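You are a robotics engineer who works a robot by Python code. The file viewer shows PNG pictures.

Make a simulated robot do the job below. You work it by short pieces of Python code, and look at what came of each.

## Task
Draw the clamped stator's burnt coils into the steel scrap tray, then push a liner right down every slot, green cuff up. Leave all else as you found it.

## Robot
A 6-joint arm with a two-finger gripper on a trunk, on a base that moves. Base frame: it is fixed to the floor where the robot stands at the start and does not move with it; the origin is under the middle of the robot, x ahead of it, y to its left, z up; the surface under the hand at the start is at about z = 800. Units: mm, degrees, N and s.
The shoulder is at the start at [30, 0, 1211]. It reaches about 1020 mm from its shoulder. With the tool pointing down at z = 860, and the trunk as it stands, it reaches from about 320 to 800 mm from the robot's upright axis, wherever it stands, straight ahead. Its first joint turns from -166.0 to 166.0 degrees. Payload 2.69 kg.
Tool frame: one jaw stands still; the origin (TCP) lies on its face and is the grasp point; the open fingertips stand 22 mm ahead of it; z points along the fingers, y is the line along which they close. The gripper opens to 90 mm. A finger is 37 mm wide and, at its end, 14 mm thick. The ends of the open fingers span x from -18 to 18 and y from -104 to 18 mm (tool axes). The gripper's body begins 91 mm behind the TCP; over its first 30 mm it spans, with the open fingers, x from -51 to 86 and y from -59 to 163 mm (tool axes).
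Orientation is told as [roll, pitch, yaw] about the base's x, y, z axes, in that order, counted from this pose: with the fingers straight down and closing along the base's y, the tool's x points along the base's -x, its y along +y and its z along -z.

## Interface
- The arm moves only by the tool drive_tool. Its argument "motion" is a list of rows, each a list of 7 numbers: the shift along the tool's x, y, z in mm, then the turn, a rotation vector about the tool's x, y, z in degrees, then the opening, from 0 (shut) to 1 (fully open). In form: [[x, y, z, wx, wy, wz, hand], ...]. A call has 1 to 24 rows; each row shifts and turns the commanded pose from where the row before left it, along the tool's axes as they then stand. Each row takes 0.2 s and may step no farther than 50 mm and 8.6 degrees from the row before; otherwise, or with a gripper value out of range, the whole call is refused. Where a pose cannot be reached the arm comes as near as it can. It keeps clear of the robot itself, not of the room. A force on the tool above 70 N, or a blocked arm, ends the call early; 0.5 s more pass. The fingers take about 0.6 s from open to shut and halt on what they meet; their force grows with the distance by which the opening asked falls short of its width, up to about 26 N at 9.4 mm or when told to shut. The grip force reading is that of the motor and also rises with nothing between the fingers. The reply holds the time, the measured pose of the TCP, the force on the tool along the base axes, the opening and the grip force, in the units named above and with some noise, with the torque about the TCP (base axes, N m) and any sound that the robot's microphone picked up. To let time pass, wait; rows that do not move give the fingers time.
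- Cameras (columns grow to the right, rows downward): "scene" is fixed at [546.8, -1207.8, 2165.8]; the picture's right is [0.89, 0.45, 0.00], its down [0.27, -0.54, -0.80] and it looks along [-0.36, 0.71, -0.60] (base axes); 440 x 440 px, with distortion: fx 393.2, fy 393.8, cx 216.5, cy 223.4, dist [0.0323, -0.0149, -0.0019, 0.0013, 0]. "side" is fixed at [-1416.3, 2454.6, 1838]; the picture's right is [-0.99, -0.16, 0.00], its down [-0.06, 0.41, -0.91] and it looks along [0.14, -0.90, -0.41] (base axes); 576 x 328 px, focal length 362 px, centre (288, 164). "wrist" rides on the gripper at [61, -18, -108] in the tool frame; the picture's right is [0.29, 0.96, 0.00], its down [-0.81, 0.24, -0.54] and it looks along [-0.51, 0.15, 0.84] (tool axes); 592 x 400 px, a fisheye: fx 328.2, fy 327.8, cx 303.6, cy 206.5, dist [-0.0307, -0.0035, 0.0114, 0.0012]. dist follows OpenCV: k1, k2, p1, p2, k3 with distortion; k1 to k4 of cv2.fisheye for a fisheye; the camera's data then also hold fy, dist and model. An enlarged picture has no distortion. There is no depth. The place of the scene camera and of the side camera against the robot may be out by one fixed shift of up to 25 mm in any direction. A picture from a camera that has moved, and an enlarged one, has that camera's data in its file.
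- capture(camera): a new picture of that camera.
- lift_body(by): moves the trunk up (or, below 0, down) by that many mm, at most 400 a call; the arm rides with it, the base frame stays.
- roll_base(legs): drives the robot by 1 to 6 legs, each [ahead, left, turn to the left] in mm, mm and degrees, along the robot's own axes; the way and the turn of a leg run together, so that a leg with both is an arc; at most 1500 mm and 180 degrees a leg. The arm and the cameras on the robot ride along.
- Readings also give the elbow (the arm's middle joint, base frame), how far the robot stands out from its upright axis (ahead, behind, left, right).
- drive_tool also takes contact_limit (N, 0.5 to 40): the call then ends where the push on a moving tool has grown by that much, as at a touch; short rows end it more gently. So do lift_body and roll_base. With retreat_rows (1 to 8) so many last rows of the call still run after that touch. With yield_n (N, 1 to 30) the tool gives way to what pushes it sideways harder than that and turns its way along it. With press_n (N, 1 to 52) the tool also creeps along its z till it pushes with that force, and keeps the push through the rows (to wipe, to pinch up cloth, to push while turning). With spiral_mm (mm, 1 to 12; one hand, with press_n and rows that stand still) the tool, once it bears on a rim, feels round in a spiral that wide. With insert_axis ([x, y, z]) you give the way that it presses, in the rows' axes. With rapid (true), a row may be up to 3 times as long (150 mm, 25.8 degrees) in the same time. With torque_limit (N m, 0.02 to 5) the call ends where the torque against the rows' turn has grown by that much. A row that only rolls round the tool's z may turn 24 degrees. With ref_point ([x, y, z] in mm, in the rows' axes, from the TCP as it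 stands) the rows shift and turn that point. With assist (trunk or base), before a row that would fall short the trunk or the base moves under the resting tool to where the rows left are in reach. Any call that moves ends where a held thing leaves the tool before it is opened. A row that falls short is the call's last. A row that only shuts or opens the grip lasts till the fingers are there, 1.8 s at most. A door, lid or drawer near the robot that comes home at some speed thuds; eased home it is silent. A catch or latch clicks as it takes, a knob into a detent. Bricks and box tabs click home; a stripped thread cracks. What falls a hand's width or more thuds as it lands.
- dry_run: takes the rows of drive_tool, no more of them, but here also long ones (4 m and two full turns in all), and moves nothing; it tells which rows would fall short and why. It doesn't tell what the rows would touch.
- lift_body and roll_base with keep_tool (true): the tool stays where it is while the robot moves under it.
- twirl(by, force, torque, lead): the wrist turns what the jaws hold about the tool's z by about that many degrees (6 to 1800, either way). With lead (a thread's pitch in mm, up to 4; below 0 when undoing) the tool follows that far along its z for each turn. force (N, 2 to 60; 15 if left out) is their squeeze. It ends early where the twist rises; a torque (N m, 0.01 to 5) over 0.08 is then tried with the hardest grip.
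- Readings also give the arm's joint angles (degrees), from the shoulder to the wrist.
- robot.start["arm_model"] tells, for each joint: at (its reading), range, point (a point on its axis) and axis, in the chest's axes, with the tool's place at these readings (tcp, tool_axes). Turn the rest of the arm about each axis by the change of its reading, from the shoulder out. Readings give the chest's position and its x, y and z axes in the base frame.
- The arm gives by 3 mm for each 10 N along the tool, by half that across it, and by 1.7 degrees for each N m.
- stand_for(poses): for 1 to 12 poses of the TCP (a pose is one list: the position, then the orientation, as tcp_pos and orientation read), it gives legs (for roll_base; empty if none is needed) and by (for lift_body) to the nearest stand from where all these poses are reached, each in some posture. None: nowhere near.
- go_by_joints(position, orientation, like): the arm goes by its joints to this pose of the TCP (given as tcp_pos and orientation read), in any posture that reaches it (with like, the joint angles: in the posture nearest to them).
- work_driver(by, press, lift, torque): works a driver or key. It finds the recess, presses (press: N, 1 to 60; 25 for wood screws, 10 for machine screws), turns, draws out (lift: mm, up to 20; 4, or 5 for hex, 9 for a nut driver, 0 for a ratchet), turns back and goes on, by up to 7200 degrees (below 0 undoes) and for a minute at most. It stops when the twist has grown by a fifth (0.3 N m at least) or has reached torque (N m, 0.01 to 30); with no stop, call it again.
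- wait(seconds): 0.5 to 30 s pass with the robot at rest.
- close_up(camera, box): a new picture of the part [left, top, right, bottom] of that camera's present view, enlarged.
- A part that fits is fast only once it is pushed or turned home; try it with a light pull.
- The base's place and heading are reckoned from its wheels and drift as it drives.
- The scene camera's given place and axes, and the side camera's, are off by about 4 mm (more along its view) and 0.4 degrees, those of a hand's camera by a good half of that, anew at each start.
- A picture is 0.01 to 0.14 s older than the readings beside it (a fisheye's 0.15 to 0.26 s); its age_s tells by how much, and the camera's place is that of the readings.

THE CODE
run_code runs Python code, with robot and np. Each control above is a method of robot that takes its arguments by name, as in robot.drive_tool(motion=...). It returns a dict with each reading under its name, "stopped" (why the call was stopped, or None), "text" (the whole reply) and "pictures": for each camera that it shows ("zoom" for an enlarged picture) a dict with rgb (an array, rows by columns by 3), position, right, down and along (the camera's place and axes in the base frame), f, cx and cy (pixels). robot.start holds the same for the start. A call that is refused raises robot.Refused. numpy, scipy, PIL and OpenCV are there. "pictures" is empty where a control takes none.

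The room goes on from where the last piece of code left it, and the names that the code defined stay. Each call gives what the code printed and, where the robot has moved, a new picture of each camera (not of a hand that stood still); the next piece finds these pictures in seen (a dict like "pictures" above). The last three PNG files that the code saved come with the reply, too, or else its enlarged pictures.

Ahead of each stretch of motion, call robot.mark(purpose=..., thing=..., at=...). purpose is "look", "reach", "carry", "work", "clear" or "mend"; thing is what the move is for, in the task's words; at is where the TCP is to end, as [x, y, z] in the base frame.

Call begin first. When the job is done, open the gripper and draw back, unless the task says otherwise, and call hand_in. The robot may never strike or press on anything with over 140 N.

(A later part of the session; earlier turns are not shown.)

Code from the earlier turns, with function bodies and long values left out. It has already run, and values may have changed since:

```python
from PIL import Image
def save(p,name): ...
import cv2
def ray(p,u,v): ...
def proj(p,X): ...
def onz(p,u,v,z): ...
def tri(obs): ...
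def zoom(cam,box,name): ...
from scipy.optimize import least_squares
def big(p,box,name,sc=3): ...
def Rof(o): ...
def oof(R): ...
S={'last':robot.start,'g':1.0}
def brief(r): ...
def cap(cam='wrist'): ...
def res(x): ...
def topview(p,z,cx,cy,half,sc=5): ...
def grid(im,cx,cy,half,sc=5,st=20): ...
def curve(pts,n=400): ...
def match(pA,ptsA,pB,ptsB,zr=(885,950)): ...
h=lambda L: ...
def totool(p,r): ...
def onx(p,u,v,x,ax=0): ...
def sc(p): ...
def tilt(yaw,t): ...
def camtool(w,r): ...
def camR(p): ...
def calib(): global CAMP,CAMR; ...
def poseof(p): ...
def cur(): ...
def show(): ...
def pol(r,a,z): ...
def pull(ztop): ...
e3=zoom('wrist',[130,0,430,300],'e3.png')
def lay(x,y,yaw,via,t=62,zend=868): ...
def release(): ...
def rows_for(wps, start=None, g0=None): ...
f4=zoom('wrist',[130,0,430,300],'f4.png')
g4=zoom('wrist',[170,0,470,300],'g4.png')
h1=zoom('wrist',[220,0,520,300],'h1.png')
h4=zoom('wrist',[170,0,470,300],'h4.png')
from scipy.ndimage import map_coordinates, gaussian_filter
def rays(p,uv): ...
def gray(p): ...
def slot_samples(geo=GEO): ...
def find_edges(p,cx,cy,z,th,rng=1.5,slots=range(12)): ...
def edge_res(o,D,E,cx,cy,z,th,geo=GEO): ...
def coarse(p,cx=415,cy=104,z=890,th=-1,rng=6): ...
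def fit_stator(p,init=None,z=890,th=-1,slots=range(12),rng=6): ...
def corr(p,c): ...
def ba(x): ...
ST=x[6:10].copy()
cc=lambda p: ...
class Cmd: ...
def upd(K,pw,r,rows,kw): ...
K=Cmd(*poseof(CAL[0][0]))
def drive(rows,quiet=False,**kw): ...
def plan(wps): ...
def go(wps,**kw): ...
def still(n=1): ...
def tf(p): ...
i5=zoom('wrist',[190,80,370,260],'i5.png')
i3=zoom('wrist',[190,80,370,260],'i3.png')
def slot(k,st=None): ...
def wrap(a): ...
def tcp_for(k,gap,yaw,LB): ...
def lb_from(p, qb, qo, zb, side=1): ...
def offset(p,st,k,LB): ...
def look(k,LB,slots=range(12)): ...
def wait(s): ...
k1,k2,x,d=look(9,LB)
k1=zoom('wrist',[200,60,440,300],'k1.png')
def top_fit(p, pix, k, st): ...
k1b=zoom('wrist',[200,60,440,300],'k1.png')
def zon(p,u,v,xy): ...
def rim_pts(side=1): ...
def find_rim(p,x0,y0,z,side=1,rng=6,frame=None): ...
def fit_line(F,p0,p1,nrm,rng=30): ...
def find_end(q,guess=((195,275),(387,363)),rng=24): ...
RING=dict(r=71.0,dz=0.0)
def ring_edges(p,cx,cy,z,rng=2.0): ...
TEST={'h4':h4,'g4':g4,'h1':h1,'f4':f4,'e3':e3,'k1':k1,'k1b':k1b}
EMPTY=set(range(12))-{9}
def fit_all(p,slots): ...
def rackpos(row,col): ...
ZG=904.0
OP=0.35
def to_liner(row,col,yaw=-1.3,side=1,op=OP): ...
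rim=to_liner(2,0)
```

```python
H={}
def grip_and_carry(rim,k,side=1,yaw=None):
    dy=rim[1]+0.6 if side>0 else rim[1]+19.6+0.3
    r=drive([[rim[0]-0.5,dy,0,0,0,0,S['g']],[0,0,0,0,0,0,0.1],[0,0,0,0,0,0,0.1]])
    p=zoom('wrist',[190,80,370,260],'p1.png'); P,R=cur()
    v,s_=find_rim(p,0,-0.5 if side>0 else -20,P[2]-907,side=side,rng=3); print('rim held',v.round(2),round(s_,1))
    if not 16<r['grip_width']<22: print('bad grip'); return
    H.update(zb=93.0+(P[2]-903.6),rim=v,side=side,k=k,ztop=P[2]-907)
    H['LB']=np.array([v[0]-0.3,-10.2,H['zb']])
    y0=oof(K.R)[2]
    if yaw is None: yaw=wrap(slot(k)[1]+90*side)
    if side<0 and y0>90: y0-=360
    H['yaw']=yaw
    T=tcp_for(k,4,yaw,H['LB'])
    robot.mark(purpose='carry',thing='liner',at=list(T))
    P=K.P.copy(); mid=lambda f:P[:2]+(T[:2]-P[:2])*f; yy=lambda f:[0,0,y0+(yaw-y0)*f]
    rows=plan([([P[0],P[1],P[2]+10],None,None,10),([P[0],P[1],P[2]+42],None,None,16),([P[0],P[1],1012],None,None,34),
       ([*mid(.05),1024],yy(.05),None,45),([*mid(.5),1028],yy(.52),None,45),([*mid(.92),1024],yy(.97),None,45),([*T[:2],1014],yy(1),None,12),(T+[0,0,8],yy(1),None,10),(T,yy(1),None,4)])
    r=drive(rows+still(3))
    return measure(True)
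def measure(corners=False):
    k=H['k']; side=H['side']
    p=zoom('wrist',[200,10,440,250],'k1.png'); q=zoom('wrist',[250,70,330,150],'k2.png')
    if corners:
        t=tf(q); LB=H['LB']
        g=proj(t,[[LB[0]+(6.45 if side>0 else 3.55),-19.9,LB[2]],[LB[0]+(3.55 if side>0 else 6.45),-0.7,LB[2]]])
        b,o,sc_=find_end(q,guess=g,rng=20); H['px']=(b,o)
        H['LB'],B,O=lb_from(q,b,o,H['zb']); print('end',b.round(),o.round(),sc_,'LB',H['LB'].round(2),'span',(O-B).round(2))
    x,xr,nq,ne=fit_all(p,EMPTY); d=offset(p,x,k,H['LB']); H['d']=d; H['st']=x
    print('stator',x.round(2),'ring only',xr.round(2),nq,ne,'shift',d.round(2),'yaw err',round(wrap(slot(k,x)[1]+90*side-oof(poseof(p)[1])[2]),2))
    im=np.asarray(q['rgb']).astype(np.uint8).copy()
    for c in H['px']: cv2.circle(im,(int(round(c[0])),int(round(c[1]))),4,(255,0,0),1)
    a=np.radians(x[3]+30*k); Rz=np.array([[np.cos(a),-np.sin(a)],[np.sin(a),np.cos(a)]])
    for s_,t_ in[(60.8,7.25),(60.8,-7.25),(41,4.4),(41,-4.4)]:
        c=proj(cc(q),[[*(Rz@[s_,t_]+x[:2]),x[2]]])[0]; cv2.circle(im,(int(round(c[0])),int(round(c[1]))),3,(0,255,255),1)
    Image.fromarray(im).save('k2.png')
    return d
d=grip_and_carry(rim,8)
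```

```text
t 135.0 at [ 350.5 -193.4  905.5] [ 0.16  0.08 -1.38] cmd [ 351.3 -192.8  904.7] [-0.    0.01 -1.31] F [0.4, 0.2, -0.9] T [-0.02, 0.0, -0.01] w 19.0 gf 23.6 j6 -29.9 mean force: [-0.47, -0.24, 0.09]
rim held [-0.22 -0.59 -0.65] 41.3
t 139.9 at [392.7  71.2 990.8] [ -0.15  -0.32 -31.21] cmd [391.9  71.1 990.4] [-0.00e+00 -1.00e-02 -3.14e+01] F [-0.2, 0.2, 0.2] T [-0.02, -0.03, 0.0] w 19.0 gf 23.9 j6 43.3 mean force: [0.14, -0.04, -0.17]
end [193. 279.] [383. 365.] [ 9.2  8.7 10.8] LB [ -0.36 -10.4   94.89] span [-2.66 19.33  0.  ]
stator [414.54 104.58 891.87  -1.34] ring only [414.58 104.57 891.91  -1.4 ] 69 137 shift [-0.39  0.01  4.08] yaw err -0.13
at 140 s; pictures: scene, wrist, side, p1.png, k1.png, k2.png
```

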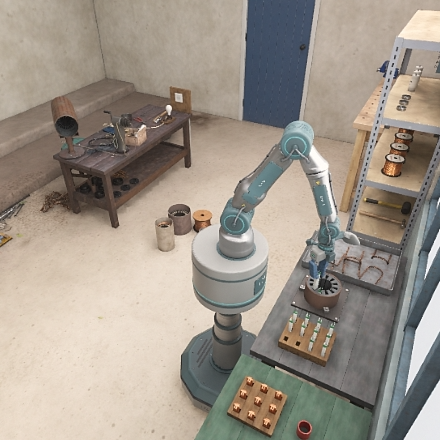

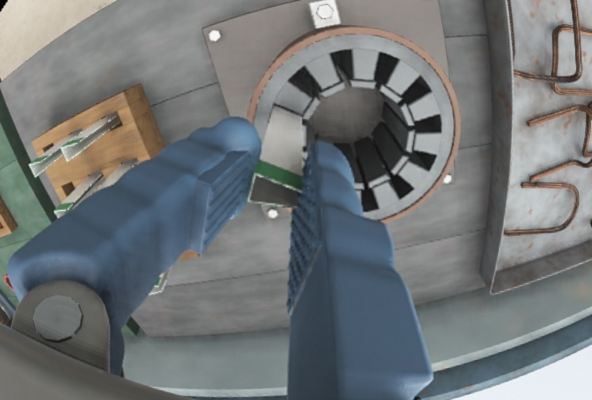

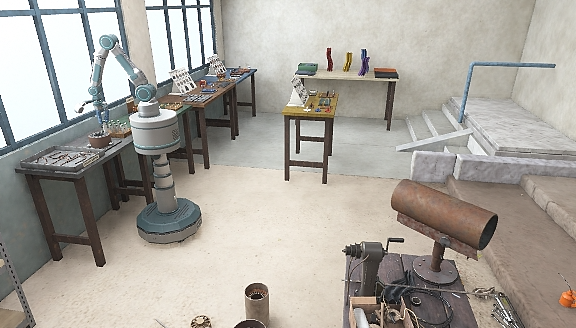

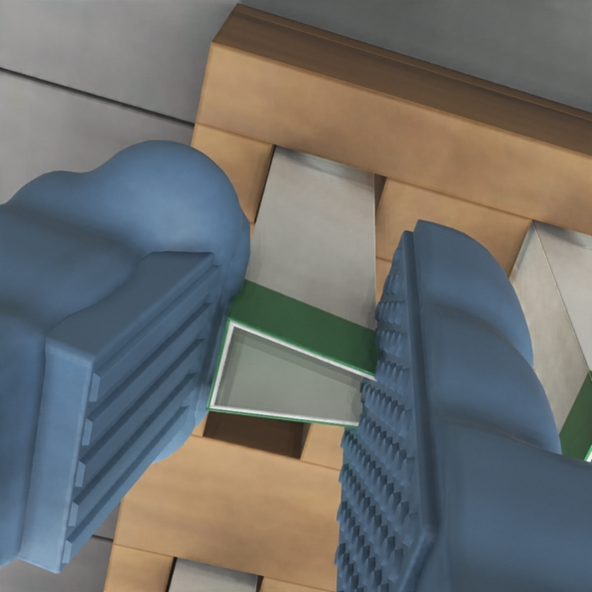

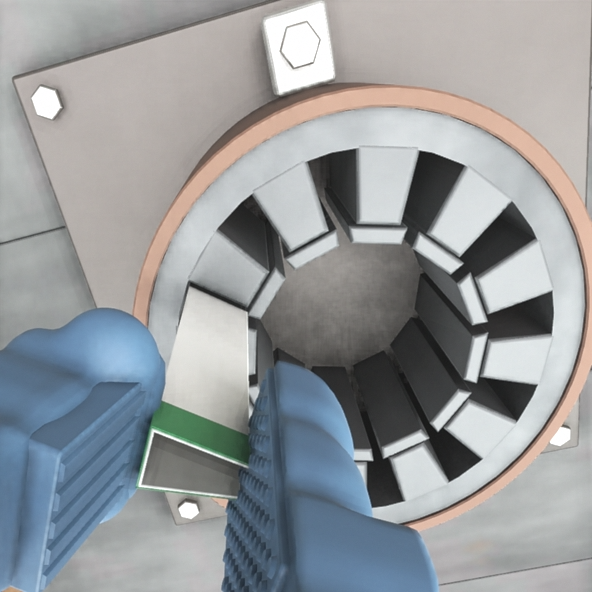

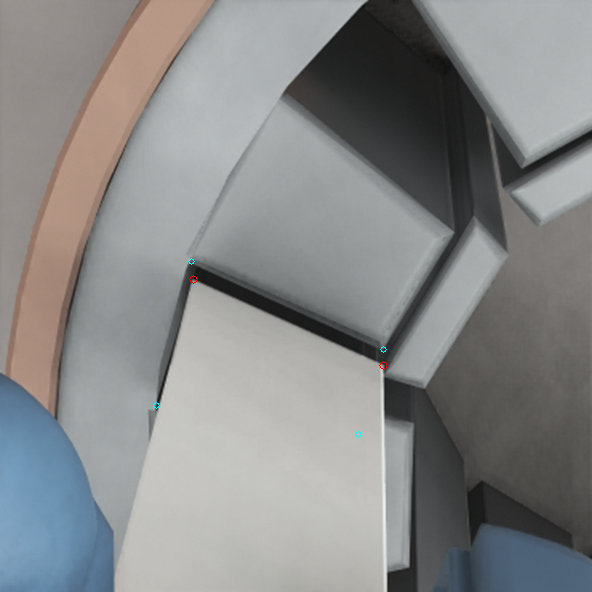

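```python
ZR=934.5
def feed(dx,dy,gap):
    g=S['g']; P=K.P+K.R@[dx,dy,0]
    robot.mark(purpose='work',thing='liner',at=[P[0],P[1],ZR])
    n=int(np.ceil((gap+3)/1.5)); rest=K.P[2]-ZR-0.5-1.5*n; m=int(np.ceil(rest/5))
    dn=K.R.T@[0,0,-1]
    rows=[[dx+dn[0]*.5,dy+dn[1]*.5,0.5,0,0,0,g]]+[[*(dn*1.5),0,0,0,g]]*n+[[*(dn*rest/m),0,0,0,g]]*m
    r=drive([[float(v) for v in w] for w in rows],contact_limit=3.5)
    return r
r=feed(-0.5,0.0,4.5)
k1=zoom('wrist',[200,40,440,280],'k1.png')
```

```text
t 143.5 at [393.8  71.3 934.3] [ -0.16  -0.25 -31.34] cmd [392.5  70.9 934.5] [-1.00e-02 -2.00e-02 -3.14e+01] F [-2.1, -0.6, 0.2] T [0.0, 0.07, -0.02] w 19.0 gf 24.0 j6 43.8
at 143 s; pictures: scene, wrist, side, k1.png
```

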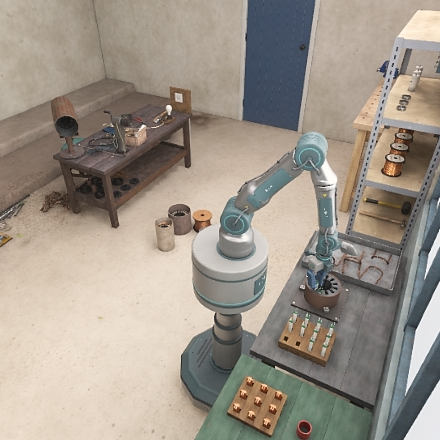

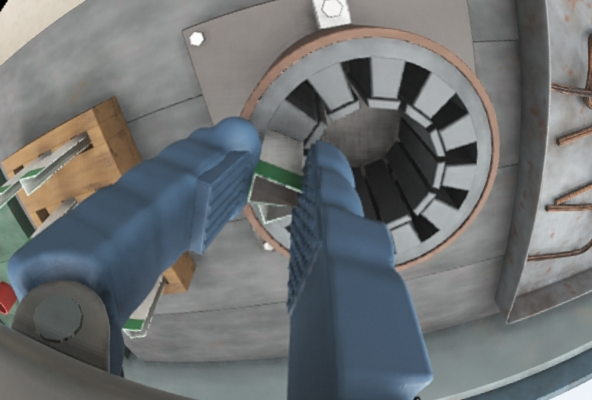

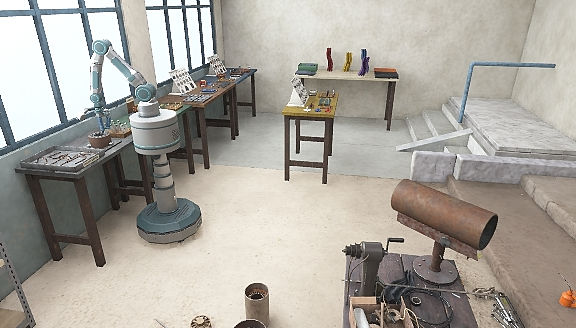

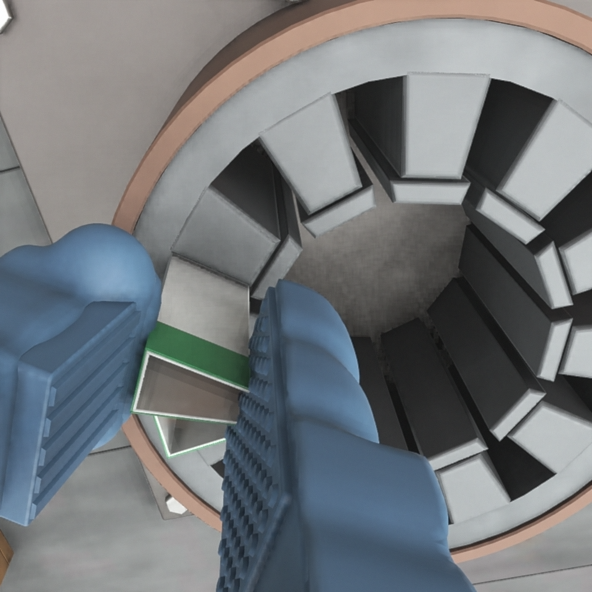

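```python
def liner_top(p,k,st,zs=np.arange(903,942,.5)):
    w=np.asarray(p['rgb'],float).min(2); w=gaussian_filter(w,1.2)-gaussian_filter(w,5); M=rim_pts(1); q=cc(p)
    a=np.radians(st[3]+30*k); e=np.array([np.cos(a),np.sin(a)]); n=np.array([-e[1],e[0]]); best=(-1,)
    for z in zs:
        for ds in np.arange(-1,1.1,.5):
            for dt in(-.4,0,.4):
                X=st[:2]+np.outer(41+ds-M[:,1],e)+np.outer(M[:,0]+dt,n); u=proj(q,np.c_[X,np.full(len(X),z)])
                v=map_coordinates(w,[u[:,1],u[:,0]],order=1,mode='nearest').mean()
                if v>best[0]: best=(round(v,1),z,ds,dt)
    return best
def let_go_and_press():
    k=H['k']; side=H['side']
    robot.mark(purpose='clear',thing='liner',at=list(K.P+K.R@[0,1,0]))
    r=drive([[0,0,0,0,0,0,OP],[0,1,0,0,0,0,OP],[0,0,0,0,0,0,OP]])
    EMPTY.discard(k)
    p=zoom('wrist',[200,40,440,280],'k1.png'); x,xr,nq,ne=fit_all(p,EMPTY); b=liner_top(p,k,x); print('top',b,x.round(1),nq,ne)
    if b[1]-x[2]>21 or b[0]<12: print('NOT DOWN?'); return False
    return press()
def press():
    A=K.P+K.R@[0,-18,0]
    robot.mark(purpose='work',thing='liner',at=[A[0],A[1],930.5])
    r=go([([A[0],A[1],ZR+.5],None,OP,9)])
    r=go([([A[0],A[1],924],None,OP,1.5)],contact_limit=6)
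    print('pressed at',r['tcp_pos'][2],round(cur()[0][2],1)); return bool(r['stopped'])
ok=let_go_and_press()
```

```text
t 144.4 at [393.9  71.3 933.8] [ -0.15  -0.14 -31.33] cmd [393.1  71.7 934.3] [-2.00e-02 -3.00e-02 -3.14e+01] F [1.1, 0.1, 0.0] T [-0.05, 0.02, 0.01] w 31.4 gf 0.1 j6 43.9 
top (np.float64(43.1), np.float64(909.0), np.float64(0.5), -0.4) [414.  105.7 891.   -1.5] 49 80
t 145.5 at [382.8  56.1 935.2] [ -0.04  -0.14 -31.32] cmd [383.6  56.3 935. ] [-2.000e-02 -4.000e-02 -3.139e+01] F [-0.9, -0.5, 0.3] T [-0.01, 0.0, -0.02] w 31.4 gf 0.1 j6 41.7 
t 147.1 at [383.4  54.9 930.2] [ -0.15  -0.1  -31.36] cmd [383.6  56.2 930.2] [-2.000e-02 -4.000e-02 -3.139e+01] F [0.1, -0.4, 1.3] T [0.03, 0.01, -0.04] w 31.4 gf 0.1 j6 41.7 stopped in row 6: the force on the tool changed by as much as was asked; the commanded pose now lies on the row's line, as far along as the tool got
pressed at 930.8 930.2
at 147 s; pictures: scene, wrist, side, k1.png
```

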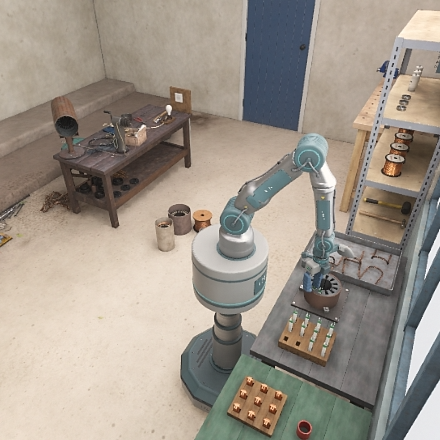

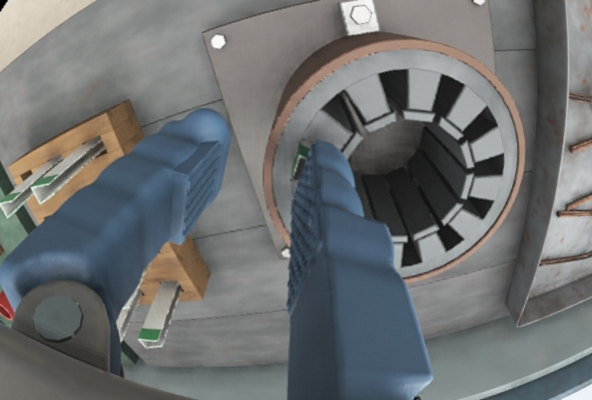

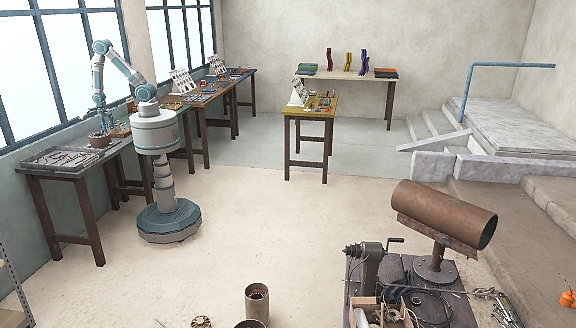

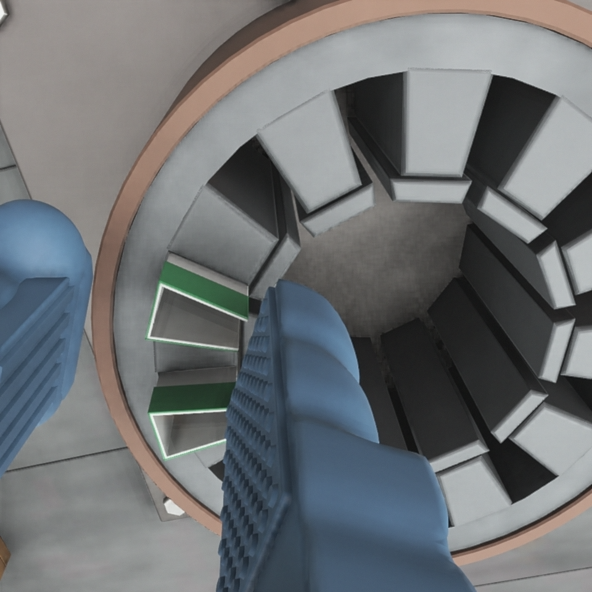

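```python
def fetch(row,col,k,yaw=None):
    rim=to_liner(row,col)
    if rim is None or S['last']['stopped'] or not(-7<rim[1]<-0.5 and abs(rim[0])<5): print('check approach'); return None
    return grip_and_carry(rim,k,yaw=yaw)
d=fetch(2,2,7)
```

```text
t 150.5 at [ 451.7 -191.2  935.8] [-0.    0.06 -1.33] cmd [ 451.9 -192.9  935.9] [ 0.   0.  -1.3] F [0.5, -0.2, -0.1] T [0.0, 0.02, -0.01] w 31.4 gf 0.1 j6 -23.0 
t 152.2 at [ 450.2 -193.1  906.1] [ 0.03  0.2  -1.37] cmd [ 451.8 -193.1  904.6] [-0.    0.01 -1.31] F [0.0, -0.4, 0.1] T [-0.04, 0.0, 0.0] w 31.4 gf 0.1 j6 -23.1 
rim [ 0.53 -2.78 -0.27] 57.1
t 153.3 at [ 451.6 -195.3  905.4] [ 0.17  0.23 -1.37] cmd [ 451.7 -195.2  904.8] [ 0.    0.02 -1.31] F [-0.4, 1.5, 0.3] T [0.04, -0.05, 0.03] w 18.5 gf 23.7 j6 -23.9 mean force: [0.03, 0.63, 0.04]
rim held [ 0.34 -0.58 -0.6 ] 38.3
t 158.8 at [377.7  85.4 991.2] [ -0.08  -0.24 -61.23] cmd [377.9  85.9 990.4] [ -0.   -0.  -61.4] F [-0.2, 0.3, 1.2] T [-0.02, 0.0, 0.0] w 18.5 gf 24.3 j6 75.7 mean force: [0.0, 0.24, 0.05]
end [195. 276.] [385. 362.] [10.   9.5 12. ] LB [-2.000e-02 -1.024e+01  9.484e+01] span [-2.66 19.27  0.  ]
stator [412.72 104.12 892.3   -1.38] ring only [412.78 104.12 892.3   -1.4 ] 68 142 shift [ 0.13 -0.49  4.13] yaw err -0.15
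at 159 s; pictures: scene, wrist, side, p1.png, k1.png, k2.png
```

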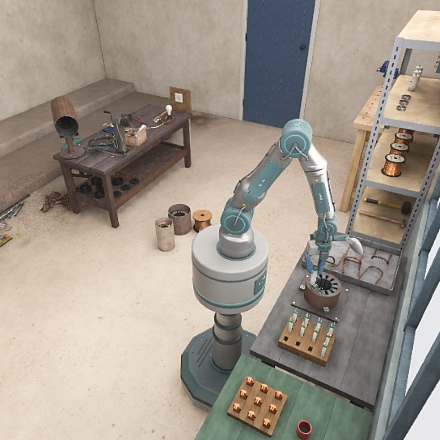

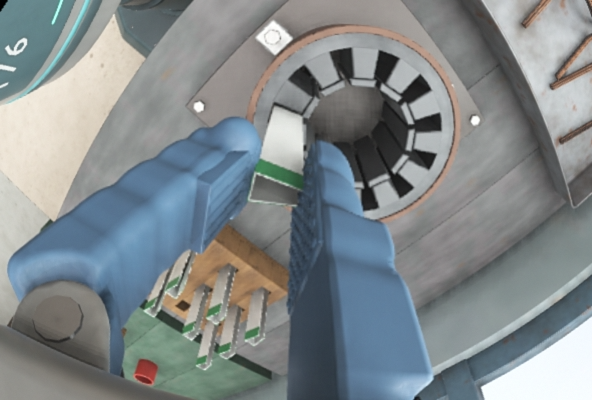

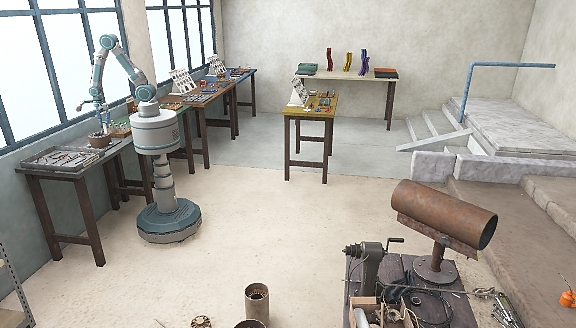

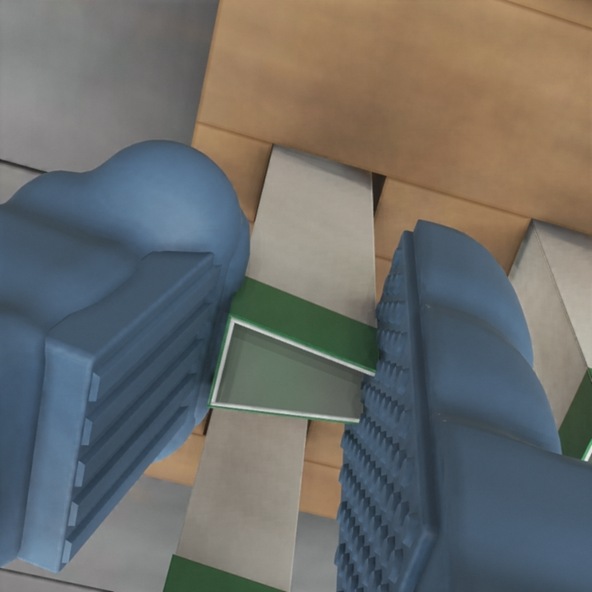

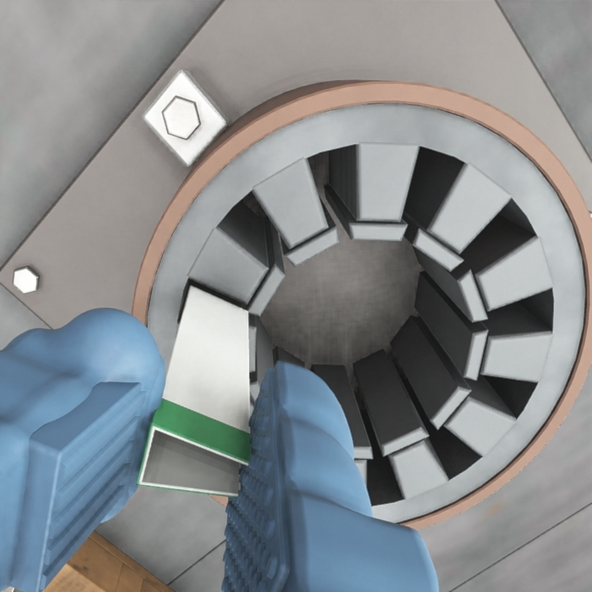

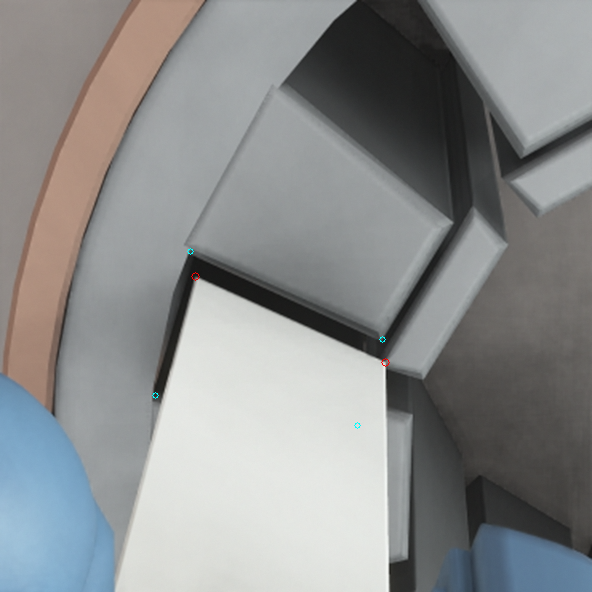

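```python
def insert(d,bias=(0,0)):
    r=feed(d[0]+bias[0],d[1]+bias[1],d[2])
    if r['stopped']:
        print('STOPPED'); measure(); return False
    return let_go_and_press()
ok=insert(d,bias=(-0.1,0))
```

```text
t 160.0 at [378.   86.6 988.5] [ 2.000e-02 -1.500e-01 -6.123e+01] cmd [377.5  85.8 988.5] [-0.000e+00 -1.000e-02 -6.139e+01] F [0.3, 0.5, 0.7] T [0.01, 0.02, 0.01] w 18.5 gf 24.4 j6 75.9 stopped in row 4: the force on the tool changed by as much as was asked; the commanded pose now lies on the row's line, as far along as the tool got
STOPPED
stator [413.09 106.34 892.01  -1.35] ring only [413.14 106.36 892.02  -1.4 ] 66 141 shift [ 0.77 -0.11  1.64] yaw err -0.12
at 160 s; pictures: scene, wrist, side, k1.png, k2.png
```

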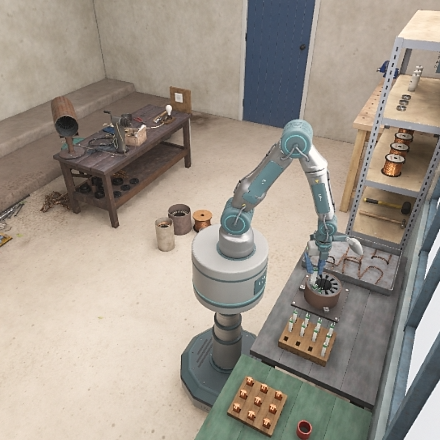

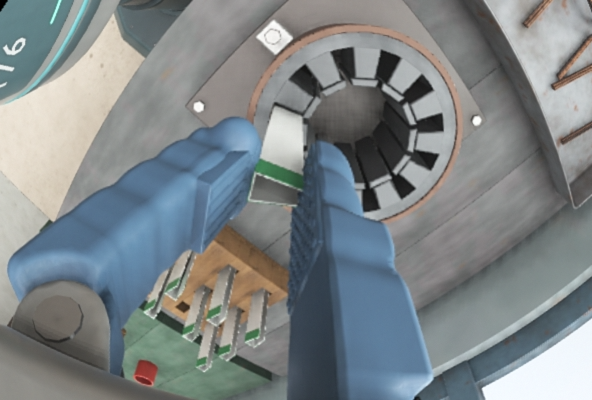

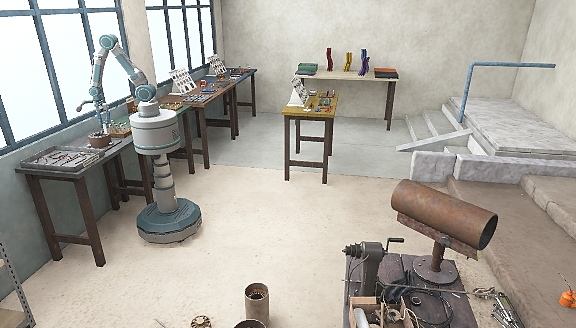

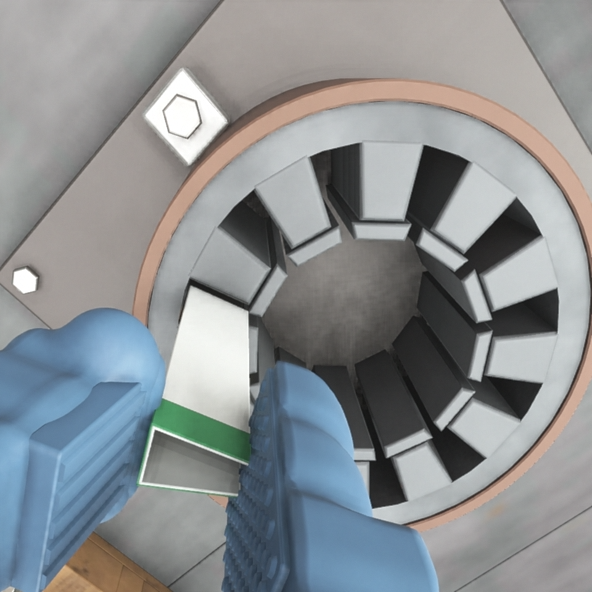

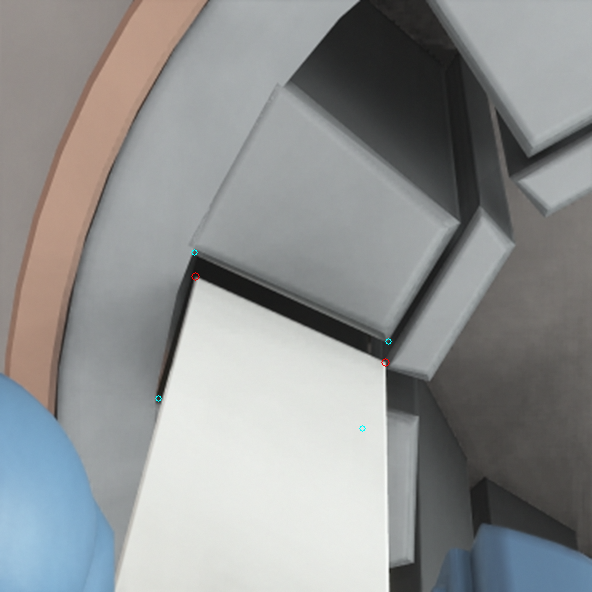

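```python
ok=insert(np.array([1.05,-0.15,1.0]))
```

```text
t 163.2 at [377.3  86.6 934.1] [ -0.12  -0.18 -61.25] cmd [376.9  86.6 934.3] [-0.000e+00 -1.000e-02 -6.139e+01] F [-0.9, -0.6, 0.2] T [-0.02, 0.02, 0.01] w 18.5 gf 23.8 j6 76.7 
t 164.4 at [378.8  88.1 933.8] [ -0.18  -0.24 -61.27] cmd [377.9  87.2 934.2] [-1.000e-02 -2.000e-02 -6.139e+01] F [0.3, 0.1, 0.2] T [-0.01, 0.03, 0.01] w 31.7 gf 0.1 j6 76.8 
top (np.float64(44.8), np.float64(910.5), np.float64(0.5), -0.4) [414.5 106.5 890.9  -1.4] 51 80
t 165.4 at [363.4  79.3 937. ] [ -0.07  -0.18 -61.27] cmd [362.2  78.6 935.5] [-1.000e-02 -3.000e-02 -6.139e+01] F [-0.4, 0.8, -0.2] T [0.03, -0.01, 0.02] w 31.7 gf 0.1 j6 76.1 
t 167.1 at [363.1  78.  931.1] [ -0.12  -0.25 -61.26] cmd [362.2  78.6 931.2] [-1.000e-02 -3.000e-02 -6.139e+01] F [0.1, 0.0, 0.1] T [0.0, -0.01, -0.02] w 31.7 gf 0.1 j6 76.3 stopped in row 6: the force on the tool changed by as much as was asked; the commanded pose now lies on the row's line, as far along as the tool got
pressed at 931.9 931.1
at 167 s; pictures: scene, wrist, side, k1.png
```

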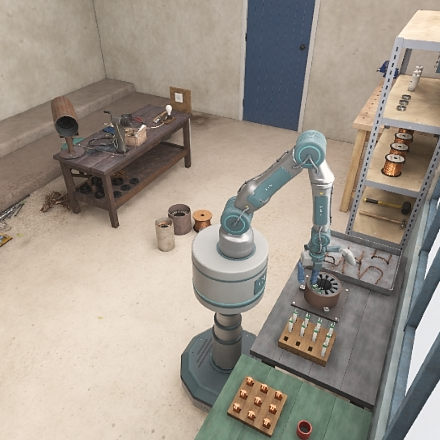

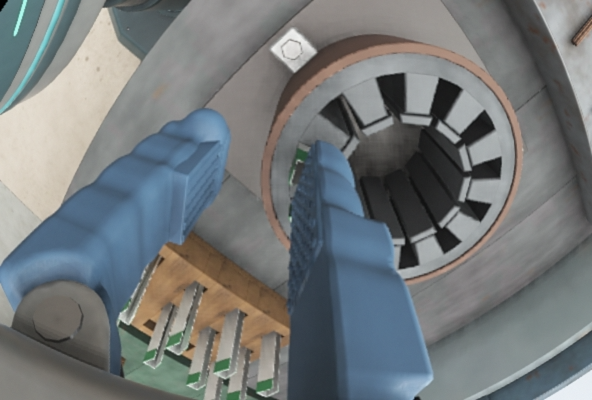

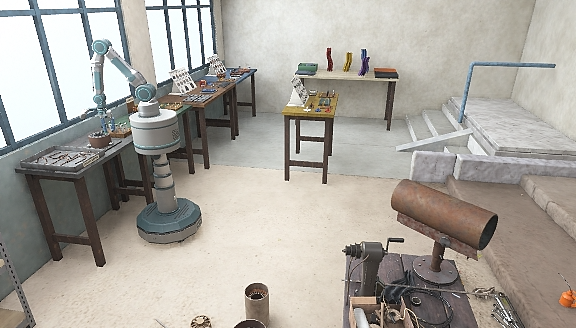

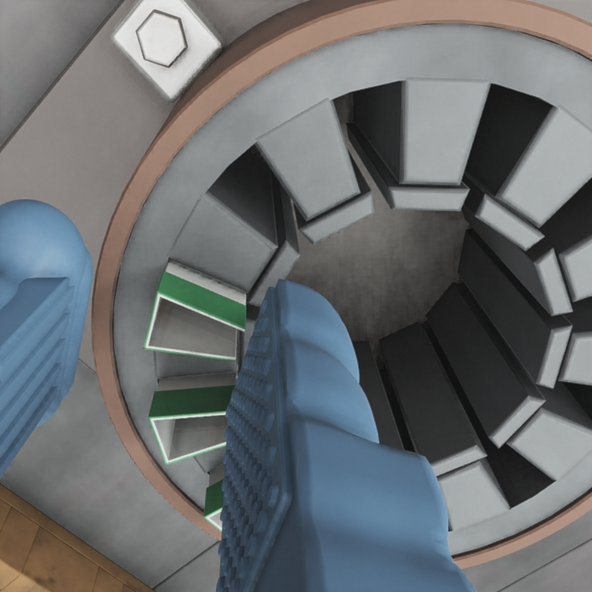

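```python
def grip_and_carry(rim,k,side=1,yaw=None):
    dy=rim[1]+0.6 if side>0 else rim[1]+19.6+0.3
    r=drive([[rim[0]-0.5,dy,0,0,0,0,S['g']],[0,0,0,0,0,0,0.1],[0,0,0,0,0,0,0.1]])
    p=zoom('wrist',[190,80,370,260],'p1.png'); P,R=cur(); z=(P[2]+K.P[2])/2
    v,s_=find_rim(p,0,-0.5 if side>0 else -20,z-907,side=side,rng=3); print('rim held',v.round(2),round(s_,1))
    if not 16<r['grip_width']<22: print('bad grip'); return
    H.update(zb=94.3+(z-903.6),rim=v,side=side,k=k,ztop=z-907)
    H['LB']=np.array([v[0]-0.6,-10.2,H['zb']])
    y0=oof(K.R)[2]
    if yaw is None: yaw=wrap(slot(k)[1]+90*side)
    if side<0 and y0>90: y0-=360
    H['yaw']=yaw
    T=tcp_for(k,3.5,yaw,H['LB'])
    robot.mark(purpose='carry',thing='liner',at=list(T))
    P=K.P.copy(); mid=lambda f:P[:2]+(T[:2]-P[:2])*f; yy=lambda f:[0,0,y0+(yaw-y0)*f]
    rows=plan([([P[0],P[1],P[2]+10],None,None,10),([P[0],P[1],P[2]+42],None,None,16),([P[0],P[1],1014],None,None,36),
       ([*mid(.05),1026],yy(.05),None,45),([*mid(.5),1030],yy(.52),None,45),([*mid(.92),1026],yy(.97),None,45),([*T[:2],1016],yy(1),None,12),(T+[0,0,8],yy(1),None,10),(T,yy(1),None,4)])
    r=drive(rows+still(3))
    return measure(True)
d=fetch(2,3,6)
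```

```text
t 170.6 at [ 501.5 -193.9  934.8] [-0.14 -0.09 -1.22] cmd [ 501.9 -194.1  935.5] [-0.  -0.  -1.3] F [-0.9, -0.7, 0.7] T [-0.01, 0.02, 0.0] w 31.7 gf 0.0 j6 -20.9 
t 172.4 at [ 500.7 -194.4  904.5] [-0.13 -0.02 -1.29] cmd [ 501.8 -194.2  904.2] [-0.01 -0.   -1.3 ] F [-0.4, 0.0, -0.1] T [0.03, -0.02, 0.0] w 31.7 gf 0.2 j6 -20.9 
rim [-0.05 -3.51 -0.22] 45.6
t 173.3 at [ 501.2 -196.8  903.1] [-0.05  0.04 -1.32] cmd [ 502.2 -197.1  903.9] [-0.    0.   -1.31] F [0.6, 0.3, -0.6] T [0.08, -0.01, 0.0] w 18.7 gf 23.8 j6 -21.4 mean force: [0.08, 0.68, 0.1]
rim held [ 1.23 -0.64 -0.54] 43.1
t 179.9 at [373.3 105.8 988.5] [ 0.000e+00  3.000e-02 -9.138e+01] cmd [373.  105.7 988.9] [  0.   -0.  -91.4] F [-0.6, -0.7, -0.7] T [0.01, 0.02, 0.0] w 18.7 gf 24.1 j6 108.7 mean force: [-0.45, 0.43, -0.09]
end [198. 268.] [385. 353.] [11.2 10.9  8.4] LB [  0.96 -10.4   94.18] span [-2.67 18.93  0.  ]
stator [412.99 105.32 890.84  -1.31] ring only [413.04 105.28 890.86  -1.4 ] 69 136 shift [-0.57 -0.46  3.48] yaw err 0.07
at 180 s; pictures: scene, wrist, side, p1.png, k1.png, k2.png
```

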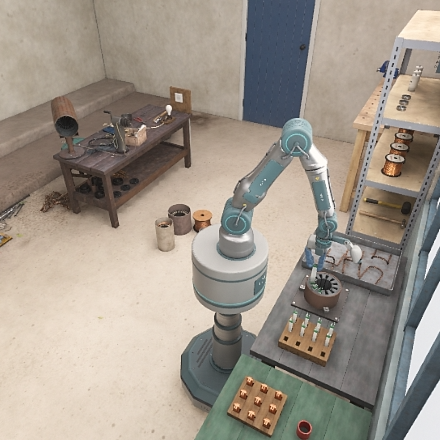

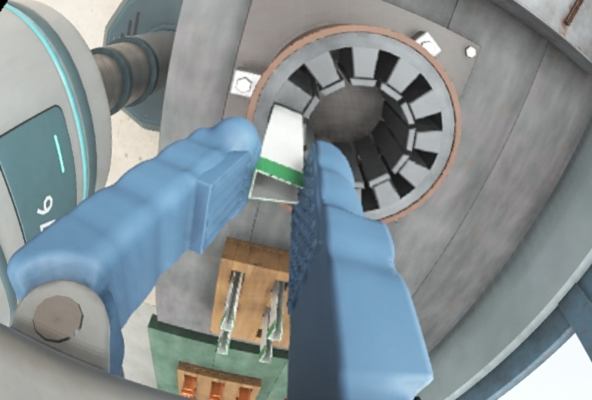

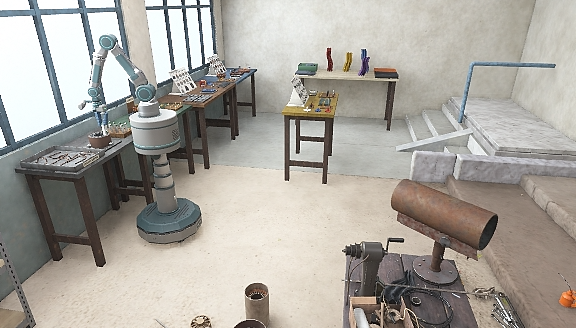

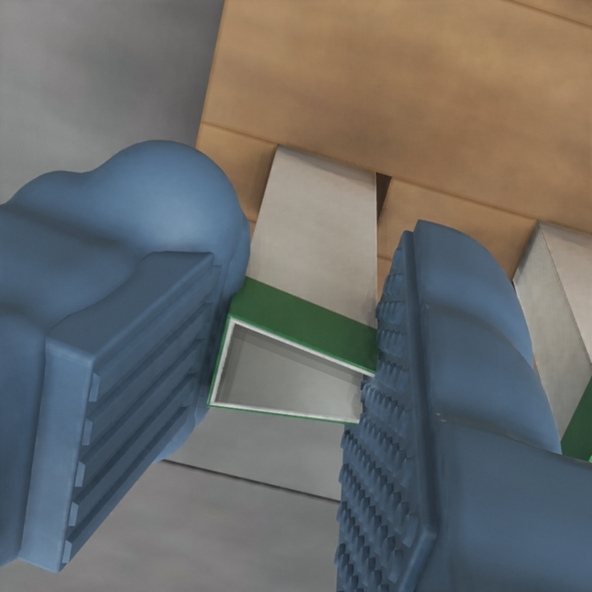

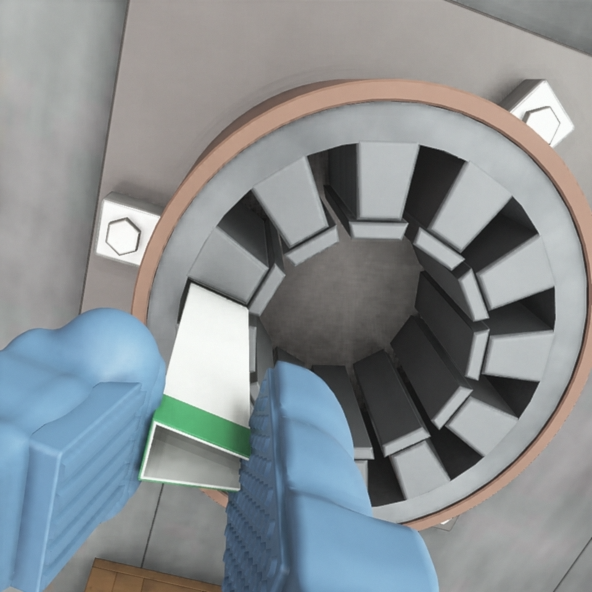

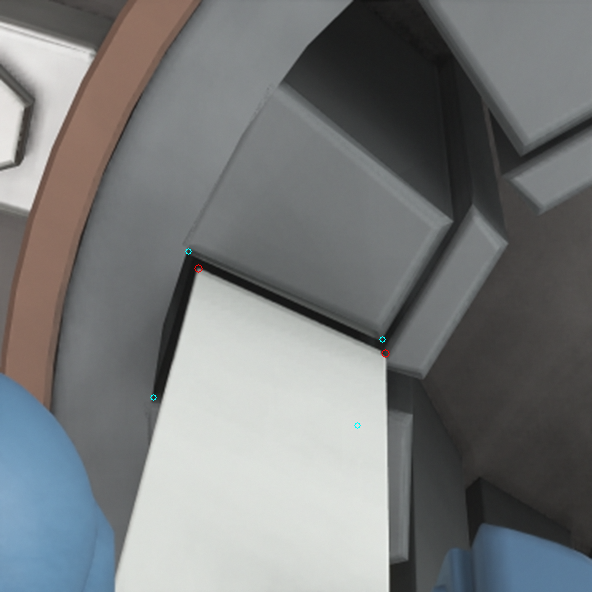

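```python
def slip():
    p=zoom('wrist',[190,80,370,260],'p1.png'); side=H['side']
    v,s_=find_rim(p,H['rim'][0],H['rim'][1],H['ztop'],side=side,rng=2.5)
    t=tf(p); o=t['position']; dz=(v[0]-H['rim'][0])/(o[0]-H['rim'][0])*(H['ztop']-o[2])
    return dz,v
print(slip())
```

```text
(np.float64(1.7846633663282765), array([ 2.26549115, -0.51033476, -0.11018761]))
at 180 s; pictures: p1.png
```

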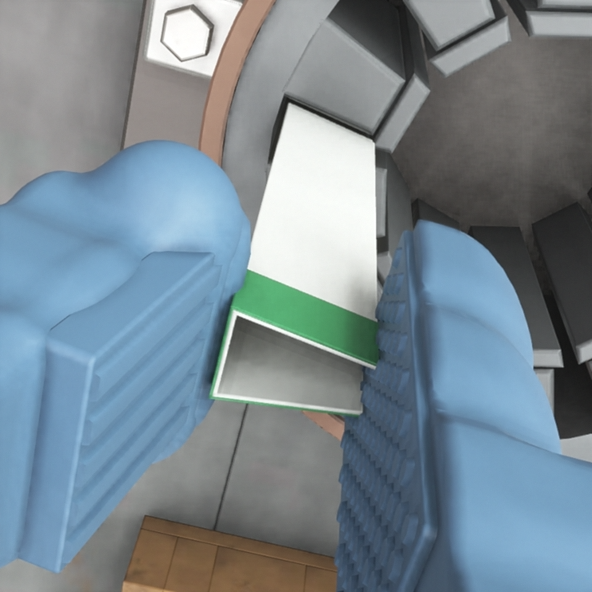

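```python
_measure=measure
def measure(corners=False):
    if corners:
        dz,v=slip(); print('slip',round(dz,2),v.round(2))
        if abs(dz)<5: H['zb']=H['ztop']+97.5+dz; H['LB'][2]=H['zb']
    return _measure(corners)
d=measure(True)
ok=insert(d)
```

```text
slip 1.78 [ 2.27 -0.51 -0.11]
end [198. 268.] [385. 353.] [11.2 10.8  8.6] LB [  0.51 -10.34  95.76] span [-2.71 19.1   0.  ]
stator [412.99 105.33 890.83  -1.32] ring only [413.05 105.28 890.85  -1.4 ] 69 137 shift [-0.11 -0.52  1.9 ] yaw err 0.07
t 183.7 at [373.4 105.8 937.3] [ 1.000e-02 -6.000e-02 -9.144e+01] cmd [372.6 105.6 937.3] [  0.    -0.   -91.41] F [-1.4, 0.2, -0.5] T [0.0, 0.04, -0.02] w 18.7 gf 24.4 j6 108.8 stopped in row 15: the force on the tool changed by as much as was asked; the commanded pose now lies on the row's line, as far along as the tool got
STOPPED
stator [413.94 105.6  891.32  -1.35] ring only [414.02 105.56 891.39  -1.4 ] 42 90 shift [  0.3    0.29 -49.79] yaw err 0.09
at 184 s; pictures: scene, wrist, side, p1.png, k1.png, k2.png
```

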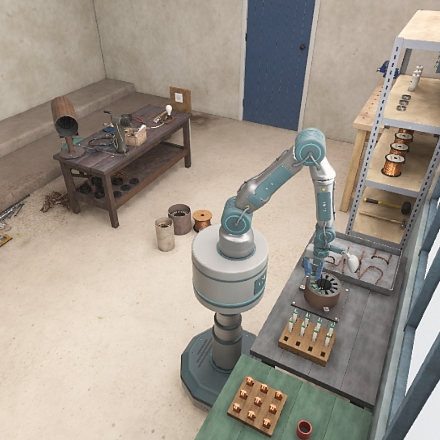

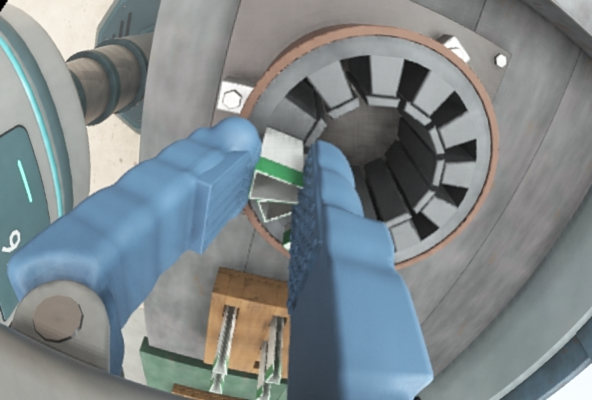

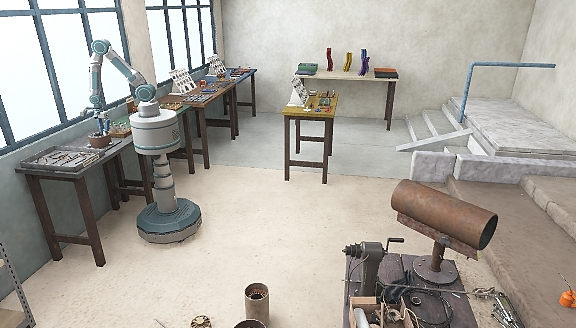

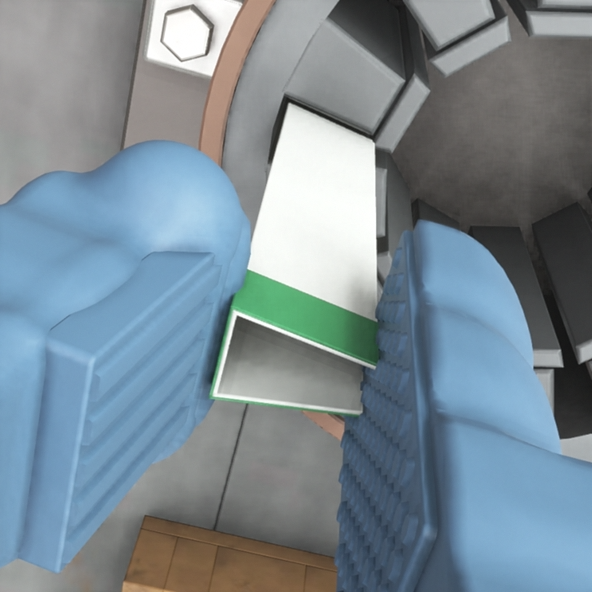

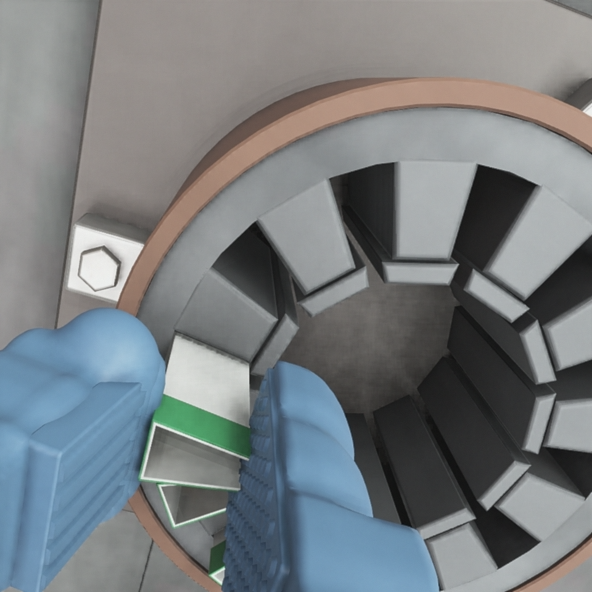

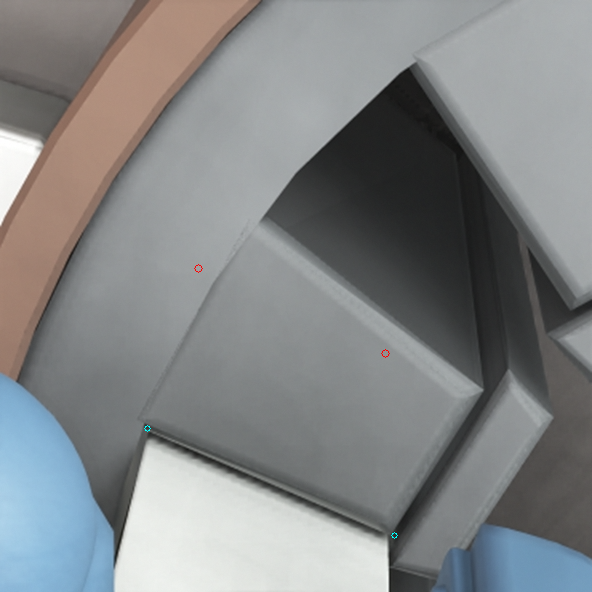

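```python
def insert(d,bias=(0,0)):
    r=feed(d[0]+bias[0],d[1]+bias[1],d[2])
    if r['stopped'] and cur()[0][2]>945:
        print('STOPPED'); measure(); return False
    return let_go_and_press()
ok=let_go_and_press()
if ok: d=fetch(1,0,5)
```

```text
t 184.7 at [374.9 105.2 937.2] [-9.000e-02 -6.000e-02 -9.141e+01] cmd [373.7 105.5 937.2] [ -0.    -0.   -91.41] F [0.1, -0.1, -0.6] T [0.0, 0.01, 0.0] w 31.5 gf 0.0 j6 108.8 
top (np.float64(46.9), np.float64(909.5), np.float64(0.5), -0.4) [414.3 105.7 891.3  -1.3] 47 83
t 185.7 at [356.9 104.4 936.1] [-4.000e-02 -8.000e-02 -9.145e+01] cmd [355.8 105.9 935.3] [-0.000e+00 -1.000e-02 -9.141e+01] F [0.0, -1.3, 0.6] T [-0.05, 0.03, 0.0] w 31.5 gf 0.0 j6 109.8 
t 187.4 at [356.  104.8 930.7] [ -0.11  -0.18 -91.44] cmd [355.8 105.8 930.7] [-1.000e-02 -1.000e-02 -9.141e+01] F [-0.5, 0.6, 1.6] T [0.01, -0.02, 0.01] w 31.5 gf 0.0 j6 109.7 stopped in row 6: the force on the tool changed by as much as was asked; the commanded pose now lies on the row's line, as far along as the tool got
pressed at 931.6 930.7
t 191.6 at [ 353.3 -141.6  935.8] [-0.19  0.13 -1.34] cmd [ 353.1 -140.9  935.9] [-0.   0.  -1.3] F [0.6, -0.8, -0.6] T [-0.03, -0.01, 0.0] w 31.5 gf 0.1 j6 -21.5 
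t 193.4 at [ 354.  -141.1  905.1] [-0.11  0.02 -1.2 ] cmd [ 353.2 -140.8  904.3] [-0.   0.  -1.3] F [0.1, 0.7, 0.6] T [0.04, 0.01, 0.06] w 31.5 gf 0.0 j6 -21.0 
rim [ 1.8  -3.07 -0.45] 44.4
t 194.3 at [ 352.1 -142.3  904.2] [-0.03  0.17 -1.3 ] cmd [ 351.9 -143.2  904.3] [-0.    0.01 -1.3 ] F [0.0, -0.3, -0.5] T [0.01, 0.03, 0.01] w 18.9 gf 24.2 j6 -21.5 mean force: [0.3, 0.18, 0.19]
rim held [ 0.4  -0.58 -0.5 ] 38.7
t 201.3 at [380.8 125.2 989.9] [ 1.8000e-01  4.0000e-02 -1.2141e+02] cmd [379.3 126.3 989.6] [ 1.0000e-02 -0.0000e+00 -1.2141e+02] F [-0.1, 0.4, 0.3] T [0.0, 0.0, -0.06] w 18.9 gf 24.4 j6 141.7 mean force: [-0.07, -0.08, -0.6]
slip 0.07 [ 0.43 -0.56 -0.65]
end [193. 278.] [383. 363.] [11.5 10.8 11.6] LB [ -0.23 -10.43  94.84] span [-2.66 19.3   0.  ]
stator [413.83 104.99 891.8   -1.37] ring only [413.94 104.91 891.7   -1.4 ] 71 130 shift [ 0.17 -1.7   3.27] yaw err 0.04
at 201 s; pictures: scene, wrist, side, p1.png, k1.png, k2.png
```

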